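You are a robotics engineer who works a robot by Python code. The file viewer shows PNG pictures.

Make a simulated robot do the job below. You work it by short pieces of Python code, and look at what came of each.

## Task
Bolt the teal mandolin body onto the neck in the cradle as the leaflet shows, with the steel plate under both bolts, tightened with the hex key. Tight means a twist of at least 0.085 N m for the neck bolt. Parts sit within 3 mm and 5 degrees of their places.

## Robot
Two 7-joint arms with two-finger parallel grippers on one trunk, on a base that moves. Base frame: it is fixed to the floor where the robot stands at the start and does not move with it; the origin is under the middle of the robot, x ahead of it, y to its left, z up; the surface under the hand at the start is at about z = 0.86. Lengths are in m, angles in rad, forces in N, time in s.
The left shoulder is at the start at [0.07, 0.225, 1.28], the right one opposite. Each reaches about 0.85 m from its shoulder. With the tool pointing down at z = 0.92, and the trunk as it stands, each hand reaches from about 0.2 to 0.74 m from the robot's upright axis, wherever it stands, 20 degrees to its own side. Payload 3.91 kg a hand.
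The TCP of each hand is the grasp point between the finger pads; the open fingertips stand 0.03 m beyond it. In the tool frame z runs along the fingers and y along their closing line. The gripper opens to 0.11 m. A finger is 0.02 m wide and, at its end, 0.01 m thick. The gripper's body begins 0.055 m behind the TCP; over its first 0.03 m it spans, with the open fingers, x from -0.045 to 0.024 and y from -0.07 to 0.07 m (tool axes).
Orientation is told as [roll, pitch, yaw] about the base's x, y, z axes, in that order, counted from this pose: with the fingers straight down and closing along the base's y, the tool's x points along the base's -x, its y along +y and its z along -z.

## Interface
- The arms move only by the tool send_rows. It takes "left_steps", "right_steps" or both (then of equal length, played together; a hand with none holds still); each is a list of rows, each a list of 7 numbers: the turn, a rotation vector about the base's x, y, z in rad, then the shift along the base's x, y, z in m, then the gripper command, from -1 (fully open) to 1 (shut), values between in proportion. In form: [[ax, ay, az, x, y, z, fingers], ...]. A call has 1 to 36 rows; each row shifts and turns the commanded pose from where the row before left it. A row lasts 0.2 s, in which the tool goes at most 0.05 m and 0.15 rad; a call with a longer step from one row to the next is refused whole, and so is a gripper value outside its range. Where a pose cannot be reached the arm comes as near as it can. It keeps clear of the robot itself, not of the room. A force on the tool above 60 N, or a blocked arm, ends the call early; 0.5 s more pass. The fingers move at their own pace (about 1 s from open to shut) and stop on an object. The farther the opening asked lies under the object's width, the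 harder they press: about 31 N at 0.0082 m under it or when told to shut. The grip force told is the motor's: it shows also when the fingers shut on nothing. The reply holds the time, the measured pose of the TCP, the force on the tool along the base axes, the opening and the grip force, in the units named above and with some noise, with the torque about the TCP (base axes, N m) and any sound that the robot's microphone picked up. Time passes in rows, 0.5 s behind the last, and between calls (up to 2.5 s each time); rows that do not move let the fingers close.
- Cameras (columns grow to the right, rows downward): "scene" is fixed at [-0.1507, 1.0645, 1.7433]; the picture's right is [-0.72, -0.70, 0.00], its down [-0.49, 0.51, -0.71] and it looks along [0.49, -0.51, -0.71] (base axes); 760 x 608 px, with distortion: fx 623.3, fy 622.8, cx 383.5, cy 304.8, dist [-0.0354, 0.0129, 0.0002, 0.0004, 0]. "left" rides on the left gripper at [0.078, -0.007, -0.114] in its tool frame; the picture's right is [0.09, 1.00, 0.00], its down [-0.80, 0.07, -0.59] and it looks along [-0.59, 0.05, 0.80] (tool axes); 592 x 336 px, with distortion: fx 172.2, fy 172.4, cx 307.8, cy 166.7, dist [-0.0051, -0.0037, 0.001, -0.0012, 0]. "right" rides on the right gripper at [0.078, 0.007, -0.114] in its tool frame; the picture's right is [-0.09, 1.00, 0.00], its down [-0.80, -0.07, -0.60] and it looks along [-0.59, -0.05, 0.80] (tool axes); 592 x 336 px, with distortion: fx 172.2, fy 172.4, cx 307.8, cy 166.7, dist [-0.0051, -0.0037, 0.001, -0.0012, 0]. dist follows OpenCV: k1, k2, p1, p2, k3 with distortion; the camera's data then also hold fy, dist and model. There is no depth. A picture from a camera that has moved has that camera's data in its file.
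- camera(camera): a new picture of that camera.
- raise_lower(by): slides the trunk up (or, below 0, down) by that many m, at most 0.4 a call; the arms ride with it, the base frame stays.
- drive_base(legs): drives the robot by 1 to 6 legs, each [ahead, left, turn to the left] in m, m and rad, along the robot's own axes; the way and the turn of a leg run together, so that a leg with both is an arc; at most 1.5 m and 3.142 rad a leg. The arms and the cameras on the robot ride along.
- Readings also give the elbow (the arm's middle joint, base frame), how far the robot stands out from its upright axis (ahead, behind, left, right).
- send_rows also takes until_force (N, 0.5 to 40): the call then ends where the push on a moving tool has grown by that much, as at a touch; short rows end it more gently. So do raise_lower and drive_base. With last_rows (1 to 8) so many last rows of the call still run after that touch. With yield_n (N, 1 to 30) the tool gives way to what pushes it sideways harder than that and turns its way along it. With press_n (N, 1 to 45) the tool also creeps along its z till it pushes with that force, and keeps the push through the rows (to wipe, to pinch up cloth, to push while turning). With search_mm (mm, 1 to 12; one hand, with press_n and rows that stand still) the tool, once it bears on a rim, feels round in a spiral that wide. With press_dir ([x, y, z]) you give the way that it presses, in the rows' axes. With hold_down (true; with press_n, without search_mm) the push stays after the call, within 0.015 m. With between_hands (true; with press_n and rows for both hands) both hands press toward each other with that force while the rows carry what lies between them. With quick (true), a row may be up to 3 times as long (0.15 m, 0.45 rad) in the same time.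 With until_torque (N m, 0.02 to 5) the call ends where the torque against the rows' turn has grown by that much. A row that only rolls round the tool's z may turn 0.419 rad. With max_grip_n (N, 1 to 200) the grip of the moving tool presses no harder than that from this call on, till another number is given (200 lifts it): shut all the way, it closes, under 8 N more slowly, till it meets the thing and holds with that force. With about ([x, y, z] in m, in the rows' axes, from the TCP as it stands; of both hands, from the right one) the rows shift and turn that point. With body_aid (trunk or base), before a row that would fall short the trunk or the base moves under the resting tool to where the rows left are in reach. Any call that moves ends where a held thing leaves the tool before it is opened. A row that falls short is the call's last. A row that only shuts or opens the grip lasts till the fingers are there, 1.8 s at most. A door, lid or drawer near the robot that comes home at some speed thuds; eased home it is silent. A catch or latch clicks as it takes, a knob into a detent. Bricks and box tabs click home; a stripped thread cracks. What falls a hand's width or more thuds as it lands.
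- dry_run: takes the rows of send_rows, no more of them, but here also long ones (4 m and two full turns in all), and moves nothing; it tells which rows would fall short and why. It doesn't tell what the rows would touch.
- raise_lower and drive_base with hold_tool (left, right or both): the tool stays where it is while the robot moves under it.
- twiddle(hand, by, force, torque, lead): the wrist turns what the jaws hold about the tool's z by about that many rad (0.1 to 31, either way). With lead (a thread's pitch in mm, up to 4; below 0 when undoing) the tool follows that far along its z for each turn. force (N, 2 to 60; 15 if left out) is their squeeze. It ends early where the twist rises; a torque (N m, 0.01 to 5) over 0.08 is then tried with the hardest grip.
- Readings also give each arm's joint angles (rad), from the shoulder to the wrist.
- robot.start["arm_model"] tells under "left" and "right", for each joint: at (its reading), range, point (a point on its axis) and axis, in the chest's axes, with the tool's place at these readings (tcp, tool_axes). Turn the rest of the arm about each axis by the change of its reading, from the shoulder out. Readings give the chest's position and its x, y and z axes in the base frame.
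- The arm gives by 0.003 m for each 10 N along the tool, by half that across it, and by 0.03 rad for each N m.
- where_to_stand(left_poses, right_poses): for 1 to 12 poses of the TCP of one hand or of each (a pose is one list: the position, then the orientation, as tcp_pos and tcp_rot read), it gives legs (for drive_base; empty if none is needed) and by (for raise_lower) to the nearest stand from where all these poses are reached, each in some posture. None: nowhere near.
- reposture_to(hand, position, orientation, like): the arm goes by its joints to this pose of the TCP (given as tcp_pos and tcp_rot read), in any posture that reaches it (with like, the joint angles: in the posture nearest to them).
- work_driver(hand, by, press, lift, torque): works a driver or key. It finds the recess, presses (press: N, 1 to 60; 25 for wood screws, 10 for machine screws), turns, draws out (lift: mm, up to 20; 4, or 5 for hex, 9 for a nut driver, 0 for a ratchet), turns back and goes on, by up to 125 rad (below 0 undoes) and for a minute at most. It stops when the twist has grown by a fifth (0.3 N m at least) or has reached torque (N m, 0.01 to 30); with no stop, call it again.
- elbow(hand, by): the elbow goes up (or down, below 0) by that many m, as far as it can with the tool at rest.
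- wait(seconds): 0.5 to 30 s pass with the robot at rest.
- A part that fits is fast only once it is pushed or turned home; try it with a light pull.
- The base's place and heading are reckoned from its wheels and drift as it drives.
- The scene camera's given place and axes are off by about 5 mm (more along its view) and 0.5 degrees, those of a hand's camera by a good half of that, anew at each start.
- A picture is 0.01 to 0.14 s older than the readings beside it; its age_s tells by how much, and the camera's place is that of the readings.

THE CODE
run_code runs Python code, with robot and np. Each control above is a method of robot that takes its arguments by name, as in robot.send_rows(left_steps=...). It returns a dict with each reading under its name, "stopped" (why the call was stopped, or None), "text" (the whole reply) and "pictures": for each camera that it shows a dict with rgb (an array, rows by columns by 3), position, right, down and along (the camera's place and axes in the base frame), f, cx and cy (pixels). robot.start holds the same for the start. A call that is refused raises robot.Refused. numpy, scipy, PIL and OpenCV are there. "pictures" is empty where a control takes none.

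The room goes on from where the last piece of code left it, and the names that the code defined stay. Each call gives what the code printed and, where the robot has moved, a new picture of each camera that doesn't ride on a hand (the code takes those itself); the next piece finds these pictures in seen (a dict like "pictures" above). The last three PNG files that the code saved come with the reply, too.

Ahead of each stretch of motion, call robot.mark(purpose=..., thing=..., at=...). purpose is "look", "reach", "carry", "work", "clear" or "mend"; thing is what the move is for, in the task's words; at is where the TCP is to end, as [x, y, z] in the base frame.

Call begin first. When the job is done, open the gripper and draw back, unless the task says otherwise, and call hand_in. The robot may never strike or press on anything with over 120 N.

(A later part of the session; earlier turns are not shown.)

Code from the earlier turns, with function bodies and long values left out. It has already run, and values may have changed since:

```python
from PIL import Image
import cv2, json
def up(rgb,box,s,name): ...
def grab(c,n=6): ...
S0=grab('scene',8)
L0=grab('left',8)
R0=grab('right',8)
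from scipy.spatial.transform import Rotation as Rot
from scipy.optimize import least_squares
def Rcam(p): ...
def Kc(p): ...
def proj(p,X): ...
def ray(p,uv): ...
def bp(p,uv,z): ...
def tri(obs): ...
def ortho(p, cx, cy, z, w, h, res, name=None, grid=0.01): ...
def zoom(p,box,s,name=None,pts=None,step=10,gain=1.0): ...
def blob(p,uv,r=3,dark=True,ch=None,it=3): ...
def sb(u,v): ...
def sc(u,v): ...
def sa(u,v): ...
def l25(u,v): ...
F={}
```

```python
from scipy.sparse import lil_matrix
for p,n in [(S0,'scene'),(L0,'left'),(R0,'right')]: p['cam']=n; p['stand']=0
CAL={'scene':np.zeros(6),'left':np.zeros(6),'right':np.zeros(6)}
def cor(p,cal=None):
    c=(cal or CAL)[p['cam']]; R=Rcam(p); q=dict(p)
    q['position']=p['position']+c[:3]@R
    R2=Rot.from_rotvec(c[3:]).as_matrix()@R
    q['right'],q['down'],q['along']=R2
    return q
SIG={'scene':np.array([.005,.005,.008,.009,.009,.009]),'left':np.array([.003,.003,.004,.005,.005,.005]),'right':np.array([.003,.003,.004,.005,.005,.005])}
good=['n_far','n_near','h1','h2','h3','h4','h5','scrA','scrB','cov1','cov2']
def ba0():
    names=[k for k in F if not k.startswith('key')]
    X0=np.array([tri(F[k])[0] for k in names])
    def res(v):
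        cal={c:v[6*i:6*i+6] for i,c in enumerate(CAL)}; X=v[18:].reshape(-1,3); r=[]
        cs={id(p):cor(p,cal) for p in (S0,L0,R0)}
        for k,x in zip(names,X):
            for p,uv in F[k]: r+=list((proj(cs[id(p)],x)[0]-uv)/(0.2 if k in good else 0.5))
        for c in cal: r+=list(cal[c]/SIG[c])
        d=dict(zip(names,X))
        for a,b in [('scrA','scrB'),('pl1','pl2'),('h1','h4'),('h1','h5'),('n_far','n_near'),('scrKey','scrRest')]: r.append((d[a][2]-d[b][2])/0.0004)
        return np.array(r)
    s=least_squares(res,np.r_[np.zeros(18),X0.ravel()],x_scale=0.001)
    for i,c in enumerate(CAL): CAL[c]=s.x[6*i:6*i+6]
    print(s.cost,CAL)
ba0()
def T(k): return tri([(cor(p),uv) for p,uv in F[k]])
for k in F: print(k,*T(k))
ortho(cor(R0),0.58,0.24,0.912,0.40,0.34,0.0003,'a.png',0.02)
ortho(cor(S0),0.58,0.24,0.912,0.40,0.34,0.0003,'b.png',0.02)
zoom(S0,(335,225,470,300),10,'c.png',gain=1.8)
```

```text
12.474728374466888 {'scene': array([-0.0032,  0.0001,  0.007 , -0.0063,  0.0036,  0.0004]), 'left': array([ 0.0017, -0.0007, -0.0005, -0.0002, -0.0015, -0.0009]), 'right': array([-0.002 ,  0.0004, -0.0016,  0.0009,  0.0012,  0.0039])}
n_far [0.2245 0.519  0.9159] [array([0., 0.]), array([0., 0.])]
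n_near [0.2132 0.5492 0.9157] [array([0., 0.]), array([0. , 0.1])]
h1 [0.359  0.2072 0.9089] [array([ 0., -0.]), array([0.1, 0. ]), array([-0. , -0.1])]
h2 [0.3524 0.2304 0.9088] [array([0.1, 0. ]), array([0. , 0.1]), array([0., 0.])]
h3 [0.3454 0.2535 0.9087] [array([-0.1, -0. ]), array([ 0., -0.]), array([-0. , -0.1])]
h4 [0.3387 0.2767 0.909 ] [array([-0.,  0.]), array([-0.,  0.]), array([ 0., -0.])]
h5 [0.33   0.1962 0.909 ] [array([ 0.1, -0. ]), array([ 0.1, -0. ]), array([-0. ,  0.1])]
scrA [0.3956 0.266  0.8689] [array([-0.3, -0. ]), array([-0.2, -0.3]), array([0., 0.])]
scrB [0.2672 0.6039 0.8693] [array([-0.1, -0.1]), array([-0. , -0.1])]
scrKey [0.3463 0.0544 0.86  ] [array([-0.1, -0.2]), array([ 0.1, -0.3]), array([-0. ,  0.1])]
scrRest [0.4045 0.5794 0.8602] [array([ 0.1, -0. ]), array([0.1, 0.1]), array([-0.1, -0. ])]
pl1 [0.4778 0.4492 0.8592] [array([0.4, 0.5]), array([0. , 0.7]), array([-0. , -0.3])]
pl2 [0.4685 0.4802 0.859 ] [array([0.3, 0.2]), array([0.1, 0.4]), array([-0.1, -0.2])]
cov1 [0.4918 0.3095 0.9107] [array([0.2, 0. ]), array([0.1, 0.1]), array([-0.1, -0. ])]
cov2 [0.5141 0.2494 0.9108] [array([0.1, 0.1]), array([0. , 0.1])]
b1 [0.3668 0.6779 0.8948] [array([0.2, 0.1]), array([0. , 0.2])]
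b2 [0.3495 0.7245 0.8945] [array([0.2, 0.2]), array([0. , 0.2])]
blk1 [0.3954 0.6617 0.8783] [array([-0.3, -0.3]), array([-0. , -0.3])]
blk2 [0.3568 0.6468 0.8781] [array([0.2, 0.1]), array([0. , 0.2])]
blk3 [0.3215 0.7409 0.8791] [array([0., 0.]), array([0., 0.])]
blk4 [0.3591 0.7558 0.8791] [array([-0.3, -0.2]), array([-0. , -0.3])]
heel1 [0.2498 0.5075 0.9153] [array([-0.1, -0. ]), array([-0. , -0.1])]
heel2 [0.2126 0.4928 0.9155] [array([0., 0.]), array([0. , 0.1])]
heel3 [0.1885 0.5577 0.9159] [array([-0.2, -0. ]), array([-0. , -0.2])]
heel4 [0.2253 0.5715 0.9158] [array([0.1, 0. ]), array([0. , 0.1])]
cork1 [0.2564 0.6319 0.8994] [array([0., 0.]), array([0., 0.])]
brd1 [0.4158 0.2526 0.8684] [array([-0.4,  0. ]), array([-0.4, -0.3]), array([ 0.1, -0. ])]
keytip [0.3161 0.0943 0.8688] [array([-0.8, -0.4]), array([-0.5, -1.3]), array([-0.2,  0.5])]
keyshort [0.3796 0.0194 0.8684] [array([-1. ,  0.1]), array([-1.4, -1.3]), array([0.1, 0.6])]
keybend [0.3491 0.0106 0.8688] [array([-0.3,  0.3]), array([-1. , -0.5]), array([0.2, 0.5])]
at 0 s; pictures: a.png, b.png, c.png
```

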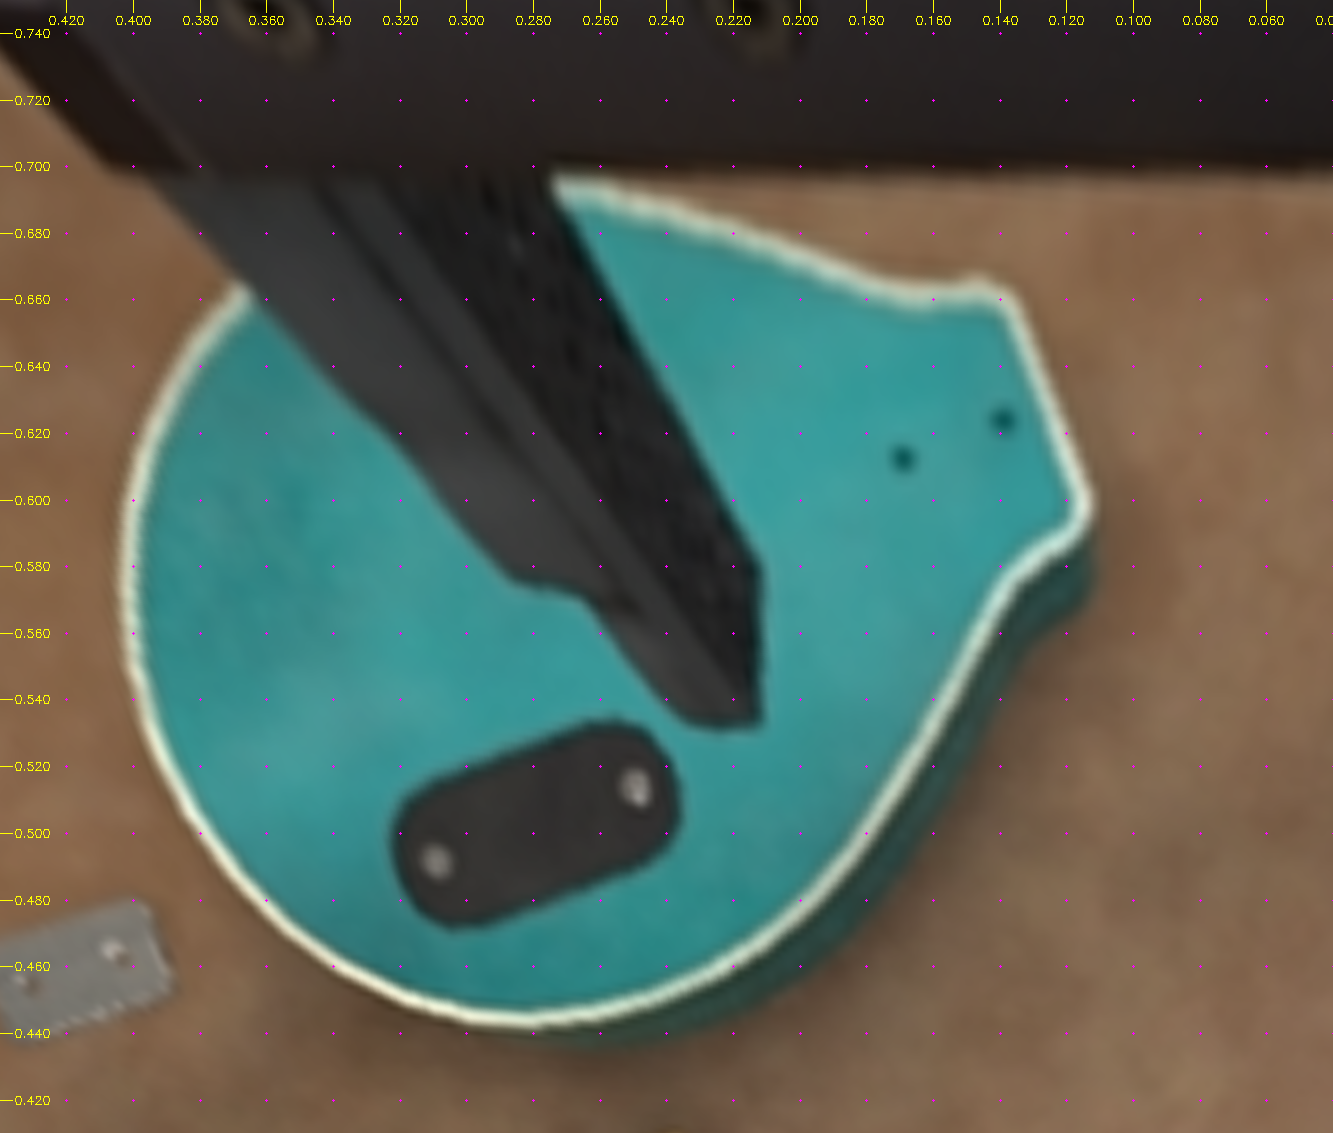

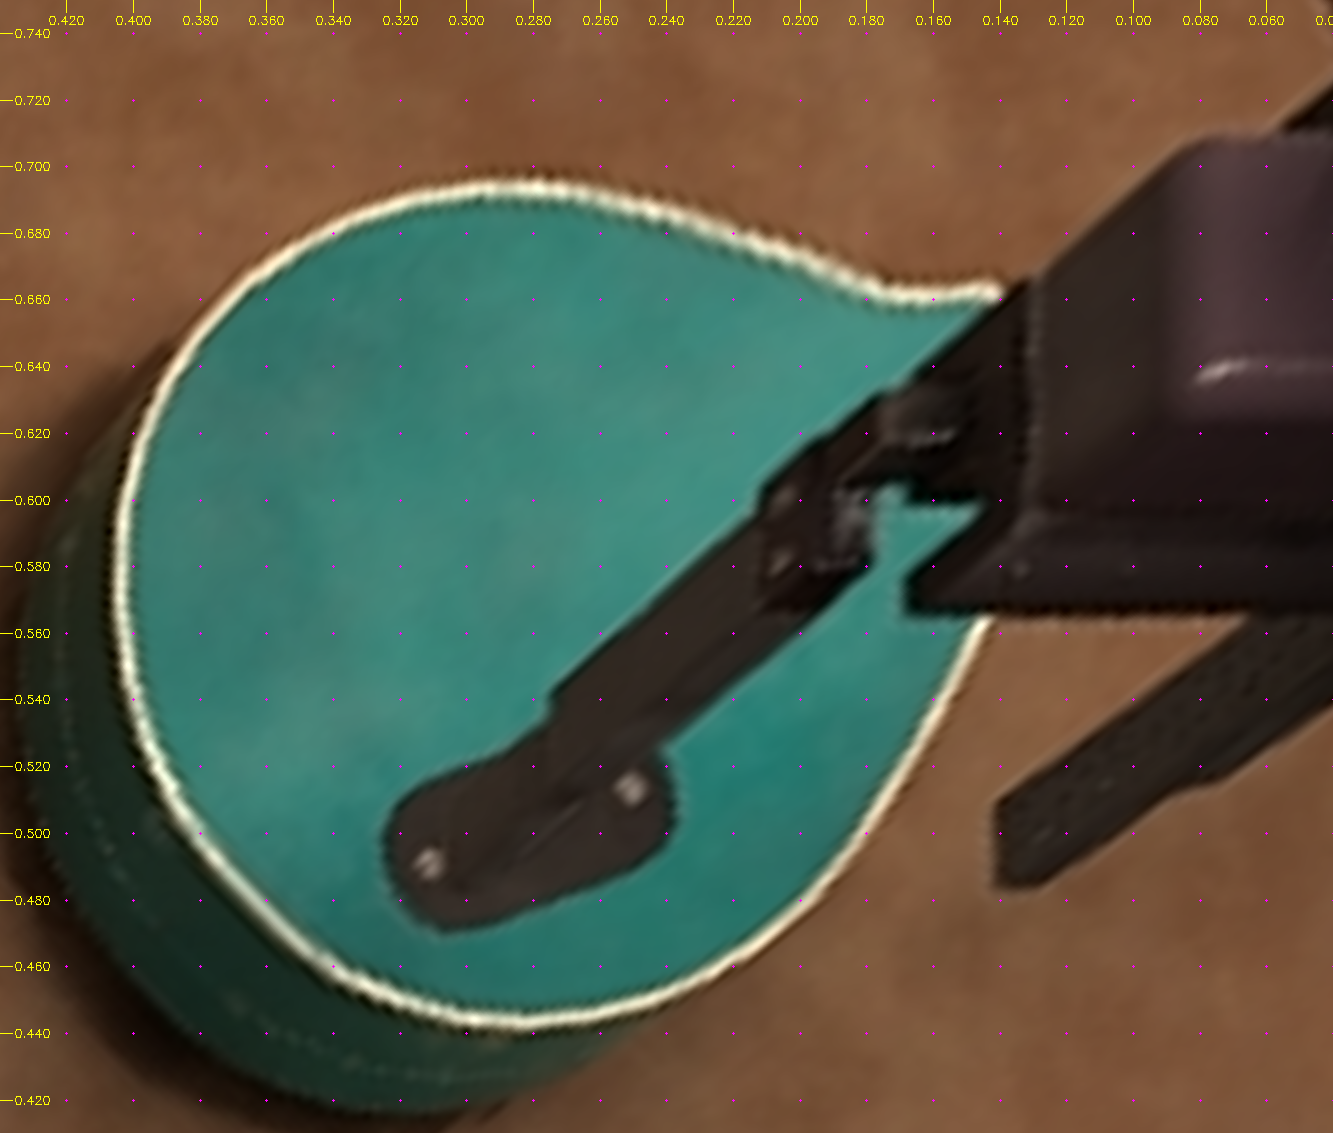

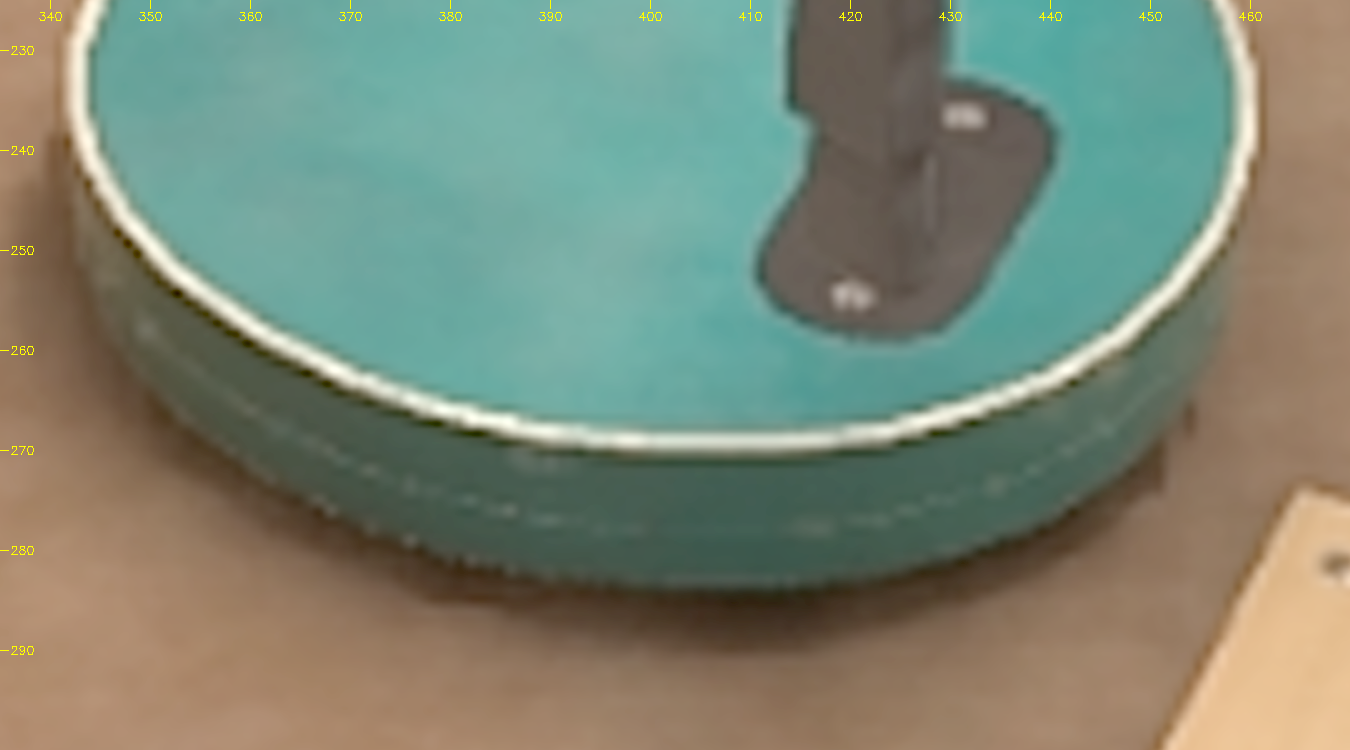

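```python
TH=np.radians(20.5)
EU=np.array([np.cos(TH),np.sin(TH),0]);EV=np.array([-np.sin(TH),np.cos(TH),0]);EZ=np.array([0,0,1.])
def W(u,v,z): return u*EU+v*EV+z*EZ
def UV(X): X=np.array(X); return np.stack([X@EU,X@EV,X@EZ],-1)
RD=np.diag([-1.,1,-1])
def Rt(rpy): return Rot.from_euler('xyz',rpy).as_matrix()@RD
def rpy(R): return Rot.from_matrix(R@RD.T).as_euler('xyz')
def Ry(rel): return Rt([0,0,TH+np.radians(rel)])
AM=robot.start['arm_model']
def fk(h,q):
    m=AM[h]; R=np.eye(3); t=np.zeros(3); pts=[]
    for i in range(7):
        a=np.array(m['axis'][i]);a=a/np.linalg.norm(a); p=np.array(m['point'][i]); pts.append(R@p+t)
        Ri=Rot.from_rotvec(a*(q[i]-m['at'][i])).as_matrix()
        t=t+R@(p-Ri@p); R=R@Ri
    return R@np.array(m['tcp'])+t, R@np.array(m['tool_axes']).T, np.array(pts)
def ik(h,p,R,q0,w=0.01):
    rg=np.array(AM[h]['range'])
    def f(q):
        a,B,_=fk(h,q); return np.r_[(a-p)*10,Rot.from_matrix(B@R.T).as_rotvec()*2,w*(q-q0)]
    s=least_squares(f,np.clip(q0,rg[:,0]+1e-3,rg[:,1]-1e-3),bounds=(rg[:,0],rg[:,1]))
    return s.x,np.linalg.norm(s.fun[:3])/10,np.linalg.norm(s.fun[3:6])/2
for k in F: print(k,UV(T(k)[0]))
cR=cor(R0)
bh=[UV(bp(cR,blob(R0,q,ch=1),0.9105)) for q in [(335.2,162.8),(347,158.4)]]; print('body holes',bh)
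def plan(h,u,v,z,R,q0,bu=0,bv=0.22,cz=1.278):
    Rz=Rot.from_rotvec([0,0,-TH]).as_matrix()
    q,e1,e2=ik(h,np.array([u-bu-0.0045,v-bv-0.002,z-cz]),Rz@R,np.array(q0)); 
    print(h,(u,v,z),np.round(q,2),'err %.4f %.3f'%(e1,e2),'elbow',np.round(fk(h,q)[2][3]+[bu,bv,cz],2)); return q
ql=AM['left']['at'];qr=AM['right']['at']
qn=[1.0,1.0,-0.8,1.2,-0.5,0.8,0]
q=plan('left',0.63,0.21,0.905,Ry(-90),ql);q=plan('left',0.385,0.70,0.935,Ry(-90),q);q=plan('left',0.58,0.51,0.92,Ry(0),q);q=plan('left',0.385,0.41,0.97,Ry(0),q);q=plan('left',0.33,-0.04,0.895,Ry(-90),q)
for q0 in (qr,qr[:6]+[1.7],qn):
    q=plan('right',0.633,-0.093,0.905,Ry(90),q0);q=plan('right',0.39,0.40,0.935,Ry(90),q);q=plan('right',0.605,0.27,0.888,Ry(90),q);q=plan('right',0.39,0.43,1.04,Ry(0),q)
```

```text
n_far [0.3921 0.4075 0.9159]
n_near [0.3921 0.4397 0.9157]
h1 [0.4088 0.0684 0.9089]
h2 [0.4108 0.0924 0.9088]
h3 [0.4123 0.1165 0.9087]
h4 [0.4141 0.1406 0.909 ]
h5 [0.3778 0.0682 0.909 ]
scrA [0.4637 0.1106 0.8689]
scrB [0.4618 0.4721 0.8693]
scrKey [ 0.3434 -0.0703  0.86  ]
scrRest [0.5818 0.401  0.8602]
pl1 [0.6049 0.2534 0.8592]
pl2 [0.607  0.2857 0.859 ]
cov1 [0.5691 0.1177 0.9107]
cov2 [0.5689 0.0535 0.9108]
b1 [0.5809 0.5066 0.8948]
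b2 [0.5811 0.5563 0.8945]
blk1 [0.6021 0.4813 0.8783]
blk2 [0.5608 0.4809 0.8781]
blk3 [0.5606 0.5814 0.8791]
blk4 [0.6011 0.5822 0.8791]
heel1 [0.4117 0.3879 0.9153]
heel2 [0.3718 0.3872 0.9155]
heel3 [0.3718 0.4564 0.9159]
heel4 [0.4112 0.4564 0.9158]
cork1 [0.4615 0.5021 0.8994]
brd1 [0.4779 0.091  0.8684]
keytip [ 0.3291 -0.0224  0.8688]
keyshort [ 0.3623 -0.1147  0.8684]
keybend [ 0.3307 -0.1123  0.8688]
body holes [array([ 0.6339, -0.0886,  0.9105]), array([ 0.6337, -0.0562,  0.9105])]
left (0.63, 0.21, 0.905) [-1.15  2.57  0.78  1.77 -0.48  0.13  1.22] err 0.1546 0.489 elbow [0.31 0.59 1.37]
left (0.385, 0.7, 0.935) [-0.65  2.34 -0.28  1.83 -0.42  0.36  0.66] err 0.0000 0.000 elbow [0.21 0.66 1.43]
left (0.58, 0.51, 0.92) [-1.15  2.57  0.5   1.47 -0.67  0.39  2.49] err 0.0223 0.102 elbow [0.31 0.6  1.37]
left (0.385, 0.41, 0.97) [-0.93  2.54  0.61  2.17 -0.84  0.15  2.93] err 0.0000 0.000 elbow [0.28 0.6  1.42]
left (0.33, -0.04, 0.895) [-1.15  2.57  0.94  2.3  -0.4  -0.03  1.62] err 0.2584 0.656 elbow [0.31 0.59 1.38]
right (0.633, -0.093, 0.905) [ 1.74  0.11 -2.57  2.   -1.47 -0.99 -3.  ] err 0.1913 1.434 elbow [ 0.36 -0.03  1.31]
right (0.39, 0.4, 0.935) [ 2.21 -0.4  -2.57  1.43  0.38  0.91 -3.  ] err 0.0960 0.906 elbow [0.29 0.12 1.43]
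right (0.605, 0.27, 0.888) [ 2.21 -0.4  -2.57  1.7  -0.38  0.06 -3.  ] err 0.1339 1.272 elbow [0.29 0.12 1.43]
right (0.39, 0.43, 1.04) [ 1.94 -0.4  -1.87  1.25 -1.19  0.45 -3.  ] err 0.0082 0.058 elbow [0.32 0.13 1.37]
right (0.633, -0.093, 0.905) [ 1.69  0.34 -2.57  0.86 -0.82  0.66  0.73] err 0.0000 0.000 elbow [ 0.35 -0.1   1.3 ]
right (0.39, 0.4, 0.935) [ 1.59 -0.4  -1.9   1.13 -1.27  0.17  1.55] err 0.0000 0.000 elbow [0.34 0.13 1.28]
right (0.605, 0.27, 0.888) [ 1.5  -0.4  -2.57  0.49 -0.88  0.76  1.22] err 0.0036 0.023 elbow [0.34 0.12 1.24]
right (0.39, 0.43, 1.04) [ 1.7  -0.4  -1.64  1.07 -1.47  0.2   3.  ] err 0.0080 0.080 elbow [0.33 0.13 1.31]
right (0.633, -0.093, 0.905) [ 1.41  0.38 -1.72  0.5  -1.35  0.11  0.14] err 0.0000 0.000 elbow [ 0.35 -0.1   1.23]
right (0.39, 0.4, 0.935) [ 1.4  -0.37 -1.67  1.05 -1.47 -0.12  1.42] err 0.0000 0.000 elbow [0.33 0.12 1.23]
right (0.605, 0.27, 0.888) [ 1.5  -0.4  -2.57  0.49 -0.88  0.76  1.22] err 0.0036 0.023 elbow [0.34 0.12 1.24]
right (0.39, 0.43, 1.04) [ 1.7  -0.4  -1.64  1.07 -1.47  0.2   3.  ] err 0.0080 0.080 elbow [0.33 0.13 1.31]
at 0 s; pictures: none, as the robot has not moved
```

```python
import time
def _pre(h):
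    m=AM[h]; A=np.array(m['axis']);A/=np.linalg.norm(A,axis=1)[:,None]
    Ks=[np.array([[0,-a[2],a[1]],[a[2],0,-a[0]],[-a[1],a[0],0]]) for a in A]
    U,s,Vt=np.linalg.svd(np.array(m['tool_axes']).T)
    return A,Ks,[k@k for k in Ks],np.array(m['point']),np.array(m['at']),np.array(m['range']),np.array(m['tcp']),U@Vt
PRE={h:_pre(h) for h in AM}
def fkb(h,Q):
    A,K,K2,Pp,at,rg,tcp,TA=PRE[h]; n=len(Q); R=np.tile(np.eye(3),(n,1,1)); t=np.zeros((n,3)); ps=[];ax=[]
    for i in range(7):
        ps.append(R@Pp[i]+t); ax.append(R@A[i]); d=(Q[:,i]-at[i])[:,None,None]
        Ri=np.eye(3)+np.sin(d)*K[i]+(1-np.cos(d))*K2[i]
        t=t+(R@(Pp[i]-Ri@Pp[i])[:,:,None])[:,:,0]; R=R@Ri
    return R@tcp+t,R@TA,np.stack(ps,1),np.stack(ax,1)
def ikb(h,p,R,Q=None,n=150,it=60,margin=0.03):
    rg=PRE[h][5]
    if Q is None: Q=np.random.default_rng(0).uniform(rg[:,0],rg[:,1],(n,7))
    for k in range(it):
        a,B,ps,ax=fkb(h,Q); e=np.c_[p-a,0.25*Rot.from_matrix(R@B.transpose(0,2,1)).as_rotvec()]
        J=np.concatenate([np.cross(ax,a[:,None]-ps),0.25*ax],2).transpose(0,2,1)
        dq=(J.transpose(0,2,1)@np.linalg.solve(J@J.transpose(0,2,1)+1e-4*np.eye(6),e[:,:,None]))[:,:,0]
        lock=((Q<=rg[:,0]+margin+1e-9)&(dq<0))|((Q>=rg[:,1]-margin-1e-9)&(dq>0)); J=J*(~lock)[:,None,:]
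        dq=(J.transpose(0,2,1)@np.linalg.solve(J@J.transpose(0,2,1)+1e-4*np.eye(6),e[:,:,None]))[:,:,0]
        dq*=np.minimum(1,0.5/(np.abs(dq).max(1)+1e-9))[:,None]
        Q=np.clip(Q+dq,rg[:,0]+margin,rg[:,1]-margin)
    return Q,np.linalg.norm(e,axis=1),ps
RZ=Rot.from_rotvec([0,0,-TH]).as_matrix()
def best(h,u,v,z,R,bu,bv,cz,show=True,top=1):
    Q,e,ps=ikb(h,np.array([u-bu-0.0045,v-bv-0.002,z-cz]),RZ@R); rg=PRE[h][5]
    mg=np.minimum(Q-rg[:,0],rg[:,1]-Q)[:,:6].min(1); ok=e<1e-3
    if not ok.any():
        if show: print('  ',h,(u,v,z),'NO %.3f'%e.min())
        return None
    i=np.where(ok)[0][np.argsort(-mg[ok])[:top]]
    if show:
        for j in i: print('  ',h,(u,v,z),np.round(Q[j],2),'mg %.2f'%mg[j],'elb',np.round(ps[j,3]+[bu,bv,cz],2))
    return Q[i[0]]
jobs=[('left',0.634,0.21,0.905,Ry(-90)),('left',0.392,0.705,0.935,Ry(-90)),('right',0.634,-0.093,0.905,Ry(90)),('right',0.392,0.403,0.935,Ry(90)),('right',0.392,0.403,0.97,Ry(90)),
('left',0.606,0.27,0.888,Ry(-90)),('right',0.606,0.27,0.888,Ry(90)),('left',0.581,0.556,0.92,Ry(0)),('right',0.581,0.556,0.92,Ry(90)),('left',0.392,0.42,1.04,Ry(0)),('right',0.392,0.44,1.04,Ry(90)),('left',0.33,-0.05,0.895,Ry(-90)),('right',0.33,-0.05,0.895,Ry(90))]
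for st in [(0,0.22,1.278),(0,0.22,1.38),(0.04,0.26,1.33)]:
    print(st)
    for j in jobs: best(*j,*st)
def pose(u,v,z,R): return list(W(u,v,z))+list(rpy(R))
print(robot.where_to_stand(left_poses=[pose(*jobs[i][1:]) for i in (0,1,5,7,9)],right_poses=[pose(*jobs[i][1:]) for i in (2,3,4,12)])['text'])
```

```text
(0, 0.22, 1.278)
   left (0.634, 0.21, 0.905) [ 1.11 -0.25 -0.28  0.31 -0.82 -1.37 -0.41] mg 0.15 elb [0.33 0.36 1.17]
   left (0.392, 0.705, 0.935) [-0.62  1.96  0.05  1.74 -0.92  0.22  0.38] mg 0.53 elb [0.15 0.72 1.36]
   right (0.634, -0.093, 0.905) [ 0.87  0.05 -0.03  0.73  1.07 -1.63 -2.66] mg 0.37 elb [ 0.31 -0.02  1.1 ]
   right (0.392, 0.403, 0.935) NO 0.002
   right (0.392, 0.403, 0.97) NO 0.002
   left (0.606, 0.27, 0.888) [ 1.52 -0.07 -2.17  0.7  -1.12  0.41  0.88] mg 0.33 elb [0.36 0.4  1.25]
   right (0.606, 0.27, 0.888) [ 1.01 -0.3  -0.33  0.42 -0.79 -1.4  -0.36] mg 0.10 elb [0.32 0.09 1.14]
   left (0.581, 0.556, 0.92) [ 1.69  0.64 -2.21  1.13 -1.09  0.33  2.1 ] mg 0.36 elb [0.32 0.61 1.3 ]
   right (0.581, 0.556, 0.92) NO 0.179
   left (0.392, 0.42, 1.04) [ 2.25  0.8  -2.28  2.19 -1.16  0.27  2.84] mg 0.29 elb [0.24 0.65 1.41]
   right (0.392, 0.44, 1.04) NO 0.025
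   left (0.33, -0.05, 0.895) NO 0.048
   right (0.33, -0.05, 0.895) [ 1.69  1.17 -2.19  2.19 -1.12 -0.24  0.95] mg 0.32 elb [ 0.2  -0.28  1.28]
(0, 0.22, 1.38)
   left (0.634, 0.21, 0.905) NO 0.013
   left (0.392, 0.705, 0.935) [ 1.27  1.34 -1.83  1.51 -1.01 -0.03  0.16] mg 0.45 elb [0.15 0.73 1.35]
   right (0.634, -0.093, 0.905) [ 0.74  0.14  0.09  0.65 -0.23 -1.4  -1.51] mg 0.54 elb [ 0.28 -0.05  1.18]
   right (0.392, 0.403, 0.935) NO 0.002
   right (0.392, 0.403, 0.97) NO 0.003
   left (0.606, 0.27, 0.888) [ 0.83 -0.13 -0.35  0.48 -0.6  -1.25 -0.66] mg 0.27 elb [0.3  0.4  1.19]
   right (0.606, 0.27, 0.888) NO 0.020
   left (0.581, 0.556, 0.92) [ 0.59  0.23  0.2   0.89 -0.94 -1.48  0.64] mg 0.52 elb [0.25 0.51 1.15]
   right (0.581, 0.556, 0.92) NO 0.201
   left (0.392, 0.42, 1.04) [ 1.86  0.81 -2.2   2.07 -1.11 -0.02  2.76] mg 0.36 elb [0.28 0.65 1.43]
   right (0.392, 0.44, 1.04) NO 0.026
   left (0.33, -0.05, 0.895) NO 0.045
   right (0.33, -0.05, 0.895) [ 1.28  1.07 -2.05  1.94 -0.91 -0.38  0.78] mg 0.51 elb [ 0.22 -0.26  1.32]
(0.04, 0.26, 1.33)
   left (0.634, 0.21, 0.905) [ 0.96 -0.29 -0.39  0.42 -0.76 -1.33 -0.37] mg 0.11 elb [0.35 0.39 1.18]
   left (0.392, 0.705, 0.935) [-0.72  1.98 -0.04  1.89 -0.74  0.08  0.5 ] mg 0.44 elb [0.2  0.76 1.41]
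   right (0.634, -0.093, 0.905) [ 0.66  0.22  0.28  0.88 -0.98 -1.58 -0.95] mg 0.42 elb [ 0.3  -0.04  1.11]
   right (0.392, 0.403, 0.935) [ 0.22 -0.23 -0.95  1.52  0.18 -1.84 -0.77] mg 0.17 elb [0.18 0.12 1.05]
   right (0.392, 0.403, 0.97) [ 1.51 -0.25 -1.84  1.4  -1.31 -0.01  1.65] mg 0.15 elb [0.39 0.13 1.31]
   left (0.606, 0.27, 0.888) [ 1.38 -0.1  -2.04  0.72 -1.13  0.2   0.91] mg 0.30 elb [0.4  0.43 1.27]
   right (0.606, 0.27, 0.888) [ 0.84 -0.17 -0.45  0.63 -1.12 -1.32 -0.04] mg 0.24 elb [0.34 0.09 1.15]
   left (0.581, 0.556, 0.92) [ 1.6   0.68 -2.17  1.31 -1.01  0.17  2.24] mg 0.39 elb [0.35 0.66 1.33]
   right (0.581, 0.556, 0.92) NO 0.134
   left (0.392, 0.42, 1.04) [ 1.76  0.82 -1.89  2.25 -1.35 -0.    2.97] mg 0.12 elb [0.32 0.69 1.37]
   right (0.392, 0.44, 1.04) [ 1.63 -0.35 -1.72  1.3  -1.42  0.11  1.66] mg 0.05 elb [0.38 0.15 1.35]
   left (0.33, -0.05, 0.895) NO 0.066
   right (0.33, -0.05, 0.895) [ 1.07  1.38 -1.72  2.14 -1.06 -0.41  0.66] mg 0.37 elb [ 0.17 -0.26  1.29]
legs: [[0.0, 0.3, 0.0], [0.0, 0.0, 0.262]]
by: 0.1
at 0 s; pictures: scene
```

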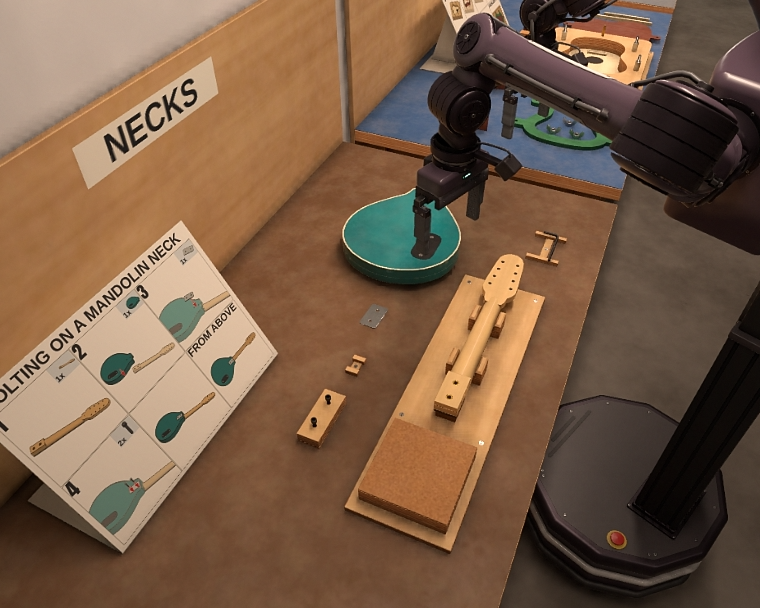

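```python
for st in [(0.0,0.06,1.278),(0.02,0.06,1.278)]:
    print('A',st)
    for j in [('left',0.634,0.20,0.905,Ry(-90)),('left',0.634,0.20,0.98,Ry(-90)),('right',0.634,-0.093,0.905,Ry(90)),('right',0.634,-0.093,0.98,Ry(90))]: best(*j,*st,top=1)
jobsB=[('left',0.392,0.70,0.935,Ry(-90)),('right',0.392,0.403,0.935,Ry(90)),('right',0.606,0.27,0.888,Ry(90)),('right',0.581,0.556,0.92,Ry(90)),('right',0.581,0.556,0.96,Ry(90)),('right',0.392,0.44,0.99,Ry(90)),('left',0.392,0.407,1.05,Ry(-90)),('right',0.33,-0.05,0.895,Ry(90))]
for st in [(0,0.45,1.278),(0.02,0.48,1.278),(0.02,0.52,1.278)]:
    print('B',st)
    for j in jobsB: best(*j,*st)
zoom(R0,(130,20,330,200),5,'a.png',gain=1.8,step=20)
zoom(S0,(480,340,760,608),4,'b.png',gain=2,step=20)
```

```text
A (0.0, 0.06, 1.278)
   left (0.634, 0.2, 0.905) [ 0.78 -0.08  0.04  0.88 -0.75 -1.69 -0.79] mg 0.32 elb [0.29 0.26 1.08]
   left (0.634, 0.2, 0.98) [ 1.79  0.11 -2.35  0.91 -1.07  0.62  0.87] mg 0.22 elb [0.36 0.3  1.33]
   right (0.634, -0.093, 0.905) [ 0.77 -0.07  0.06  0.89 -0.76 -1.7  -0.8 ] mg 0.31 elb [ 0.29 -0.15  1.08]
   right (0.634, -0.093, 0.98) [ 1.78  0.14 -2.31  0.9  -1.11  0.59  0.83] mg 0.25 elb [ 0.36 -0.19  1.33]
A (0.02, 0.06, 1.278)
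   left (0.634, 0.2, 0.905) [ 1.54  0.19 -2.03  0.84 -1.19  0.28  0.72] mg 0.27 elb [0.38 0.32 1.26]
   left (0.634, 0.2, 0.98) [ 1.81  0.19 -2.28  1.05 -1.09  0.53  0.91] mg 0.29 elb [0.38 0.32 1.34]
   right (0.634, -0.093, 0.905) [ 1.55  0.21 -2.03  0.86 -1.19  0.28  0.7 ] mg 0.27 elb [ 0.38 -0.21  1.26]
   right (0.634, -0.093, 0.98) [ 1.81  0.22 -2.26  1.05 -1.11  0.51  0.87] mg 0.31 elb [ 0.38 -0.22  1.34]
B (0, 0.45, 1.278)
   left (0.392, 0.7, 0.935) [ 1.84  0.99 -2.19  2.06 -1.16 -0.05  1.02] mg 0.31 elb [0.24 0.91 1.32]
   right (0.392, 0.403, 0.935) [ 1.91  0.23 -2.22  1.92 -0.93  0.13  1.63] mg 0.34 elb [0.35 0.17 1.37]
   right (0.606, 0.27, 0.888) [ 1.52  0.29 -2.03  0.92 -1.16  0.24  0.69] mg 0.30 elb [0.36 0.15 1.26]
   right (0.581, 0.556, 0.92) NO 0.024
   right (0.581, 0.556, 0.96) NO 0.023
   right (0.392, 0.44, 0.99) [ 1.96  0.19 -2.06  1.9  -1.06  0.24  1.68] mg 0.41 elb [0.34 0.18 1.38]
   left (0.392, 0.407, 1.05) [ 2.15  0.04 -2.04  1.83 -1.    0.46  1.79] mg 0.44 elb [0.32 0.66 1.44]
   right (0.33, -0.05, 0.895) [-0.27  1.83 -0.38  1.82 -0.88  0.09  0.27] mg 0.58 elb [ 0.1  -0.07  1.34]
B (0.02, 0.48, 1.278)
   left (0.392, 0.7, 0.935) [ 1.79  0.94 -2.13  2.14 -1.18 -0.09  1.14] mg 0.29 elb [0.27 0.94 1.31]
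   right (0.392, 0.403, 0.935) [ 1.76  0.42 -2.07  2.02 -1.12 -0.01  1.55] mg 0.34 elb [0.36 0.14 1.32]
   right (0.606, 0.27, 0.888) [ 1.62  0.4  -2.18  1.12 -1.05  0.29  0.78] mg 0.39 elb [0.37 0.15 1.28]
   right (0.581, 0.556, 0.92) [ 1.56 -0.35 -2.18  0.63 -1.18  0.47  1.08] mg 0.05 elb [0.36 0.37 1.26]
   right (0.581, 0.556, 0.96) [ 1.59 -0.31 -1.99  0.63 -1.33  0.36  0.98] mg 0.09 elb [0.37 0.36 1.28]
   right (0.392, 0.44, 0.99) [ 1.99  0.28 -2.09  2.04 -1.05  0.2   1.7 ] mg 0.42 elb [0.36 0.19 1.39]
   left (0.392, 0.407, 1.05) [ 2.08 -0.02 -1.93  1.79 -1.1   0.42  1.82] mg 0.37 elb [0.35 0.68 1.42]
   right (0.33, -0.05, 0.895) [-0.18  1.9  -0.57  1.8  -0.77  0.15  0.23] mg 0.67 elb [ 0.12 -0.04  1.36]
B (0.02, 0.52, 1.278)
   left (0.392, 0.7, 0.935) [ 1.87  0.76 -2.23  2.14 -1.07 -0.04  1.3 ] mg 0.33 elb [0.31 0.94 1.34]
   right (0.392, 0.403, 0.935) [ 1.78  0.56 -2.09  2.07 -1.13 -0.04  1.46] mg 0.34 elb [0.35 0.15 1.32]
   right (0.606, 0.27, 0.888) [ 1.6   0.48 -2.15  1.11 -1.07  0.27  0.68] mg 0.39 elb [0.36 0.17 1.28]
   right (0.581, 0.556, 0.92) [ 1.59 -0.17 -2.08  0.84 -1.19  0.35  1.07] mg 0.23 elb [0.38 0.36 1.27]
   right (0.581, 0.556, 0.96) [ 1.7  -0.15 -2.11  0.93 -1.19  0.43  1.13] mg 0.25 elb [0.38 0.35 1.31]
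   right (0.392, 0.44, 0.99) [ 2.03  0.4  -2.15  2.11 -1.04  0.18  1.63] mg 0.40 elb [0.34 0.19 1.39]
   left (0.392, 0.407, 1.05) [ 2.   -0.13 -1.86  1.64 -1.19  0.41  1.79] mg 0.27 elb [0.36 0.68 1.4 ]
   right (0.33, -0.05, 0.895) [-0.2   1.88 -0.58  1.68 -0.77  0.23  0.14] mg 0.68 elb [0.12 0.   1.35]
at 0 s; pictures: a.png, b.png
```

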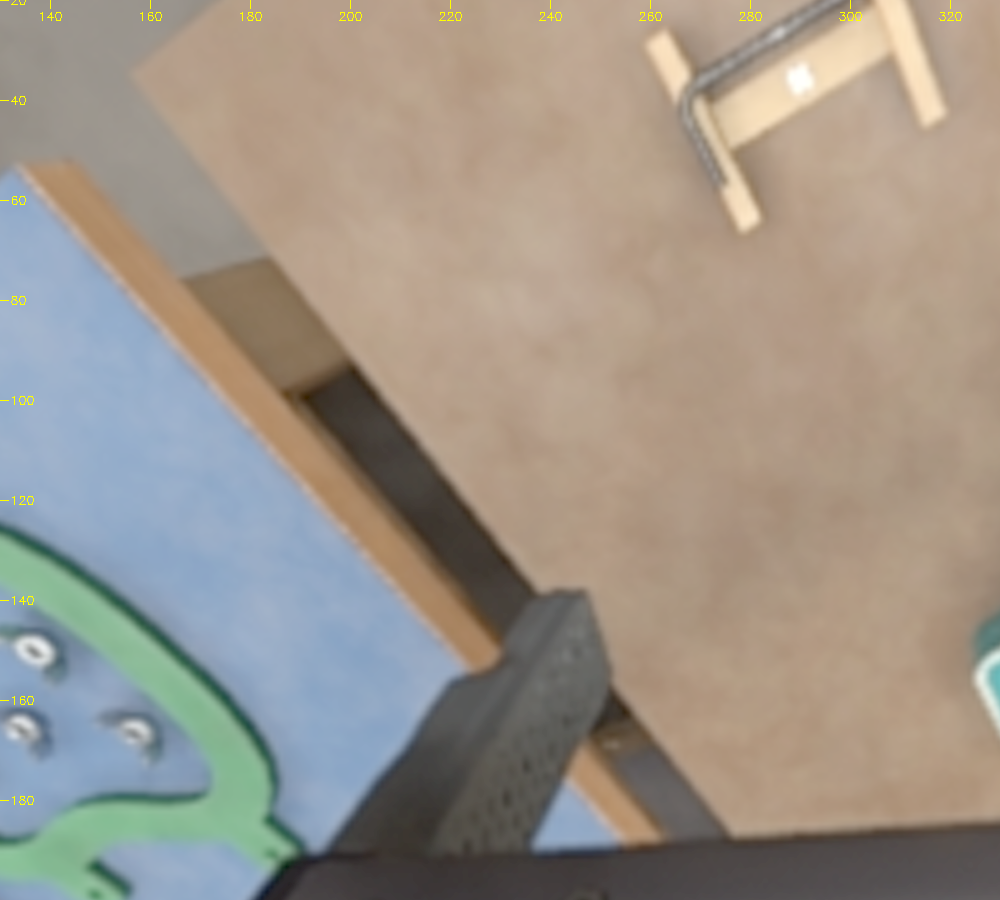

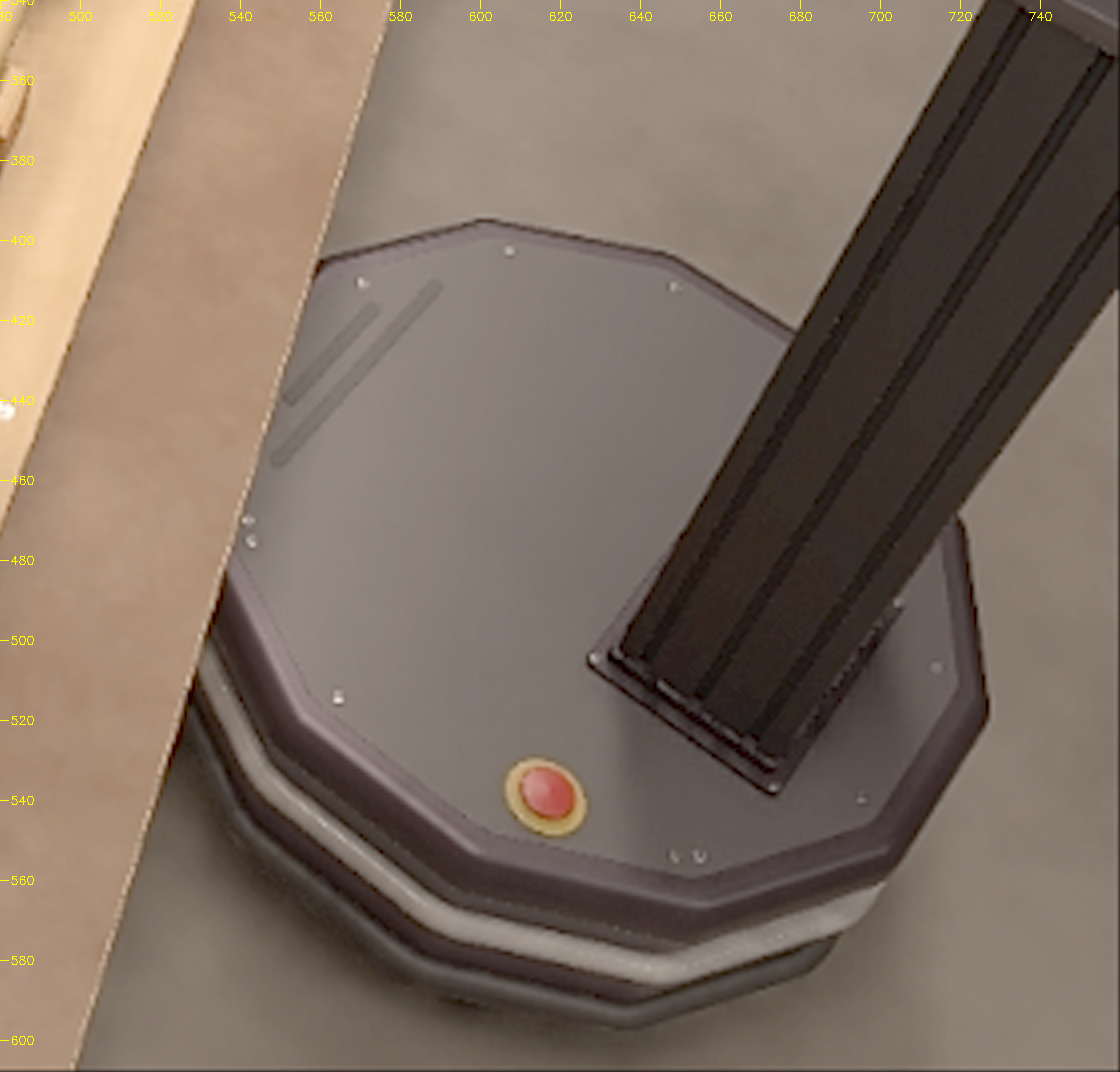

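```python
def leg_to(st,u,v,th=TH):
    x,y,h=st; d=W(u,v,0)[:2]-[x,y]; dt=th-h; a=-(h+dt/2)
    d=np.array([[np.cos(a),-np.sin(a)],[np.sin(a),np.cos(a)]])@d/np.sinc(dt/2/np.pi)
    return [float(d[0]),float(d[1]),float(dt)]
def show(r,hs=('left','right')):
    global ST
    ST=r
    print('t',r['time'],'stopped',r['stopped'])
    for h in hs:
        e=np.degrees(r[h+'_tcp_rot']); Rr=Rot.from_matrix(RZ@Rt(r[h+'_tcp_rot'])@RD.T).as_euler('xyz',degrees=True)
        print(h,'uvz',UV(r[h+'_tcp_pos']),'rot',np.round(Rr,2),'F',np.round(UV(r[h+'_contact_force']),1),'T',np.round(UV(r[h+'_wrist_torque']),3),'open',r[h+'_opening'],'grip',r[h+'_grasp_force'],'q',np.round(r[h+'_joint angles'],2))
    known=('time','left_','right_','trunk travel','robot x','stands out','chest','at ')
    for l in r['text'].split('\n'):
        if not l.startswith(known): print('>>',l)
robot.mark(purpose='reach',thing='teal mandolin body',at=list(W(0.634,-0.093,0.905)))
lg=leg_to(robot.start['robot x, y, heading'],0.005,0.055); print(lg)
r=robot.drive_base(legs=[lg]); show(r); print(r['text'])
def view(c,stand,n=6):
    p=grab(c,n); p['cam']=c; p['stand']=stand; return p
S1=view('scene',1);L1=view('left',1);R1=view('right',1)
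up(L1['rgb'],(0,0,592,336),2.5,'l.png');up(R1['rgb'],(0,0,592,336),2.5,'r.png')
```

```text
[-0.006023454434183083, 0.05481496194264003, 0.35479249665883755]
t 1.7 stopped None
left uvz [0.3264 0.5005 1.1671] rot [-0.17  0.17  0.41] F [0.9 0.4 0. ] T [-0.006  0.013  0.01 ] open 0.1099 grip 0.0 q [ 0.36  2.14 -0.21  2.09 -1.46  0.56  1.95]
right uvz [0.4393 0.141  1.1694] rot [0.06 0.06 0.36] F [-0.6 -0.5  0.3] T [-0.013 -0.006 -0.02 ] open 0.11 grip 0.1 q [ 2.44 -0.1  -2.08  1.55 -0.96  0.87 -3.  ]
time: 1.7
left_tcp_pos: [0.1305, 0.5831, 1.1671]
left_tcp_rot: [-0.003, 0.003, 0.365]
left_contact_force: [0.7, 0.7, 0.0]
left_wrist_torque: [-0.01, 0.01, 0.01]
left_opening: 0.1099
left_grasp_force: 0.0
left_joint angles: [0.361, 2.145, -0.206, 2.086, -1.464, 0.562, 1.953]
left_elbow: [-0.1577, 0.5141, 1.4342]
right_tcp_pos: [0.3621, 0.2859, 1.1694]
right_tcp_rot: [0.001, 0.001, 0.364]
right_contact_force: [-0.4, -0.7, 0.3]
right_wrist_torque: [-0.01, -0.01, -0.02]
right_opening: 0.11
right_grasp_force: 0.1
right_joint angles: [2.436, -0.103, -2.082, 1.552, -0.955, 0.869, -3.005]
right_elbow: [0.2973, -0.0159, 1.4989]
trunk travel left (down, up): [-0.775, 0.165]
robot x, y, heading: [-0.0203, 0.0514, 0.363]
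stands out: [0.483, 0.265, 0.557, 0.284]
chest position: [-0.0125, 0.0568, 1.2795]
chest axes: [[0.9346, 0.3556, -0.0034], [-0.3556, 0.9346, -0.0007], [0.003, 0.0019, 1.0]]
at 2 s; pictures: scene, l.png, r.png
```

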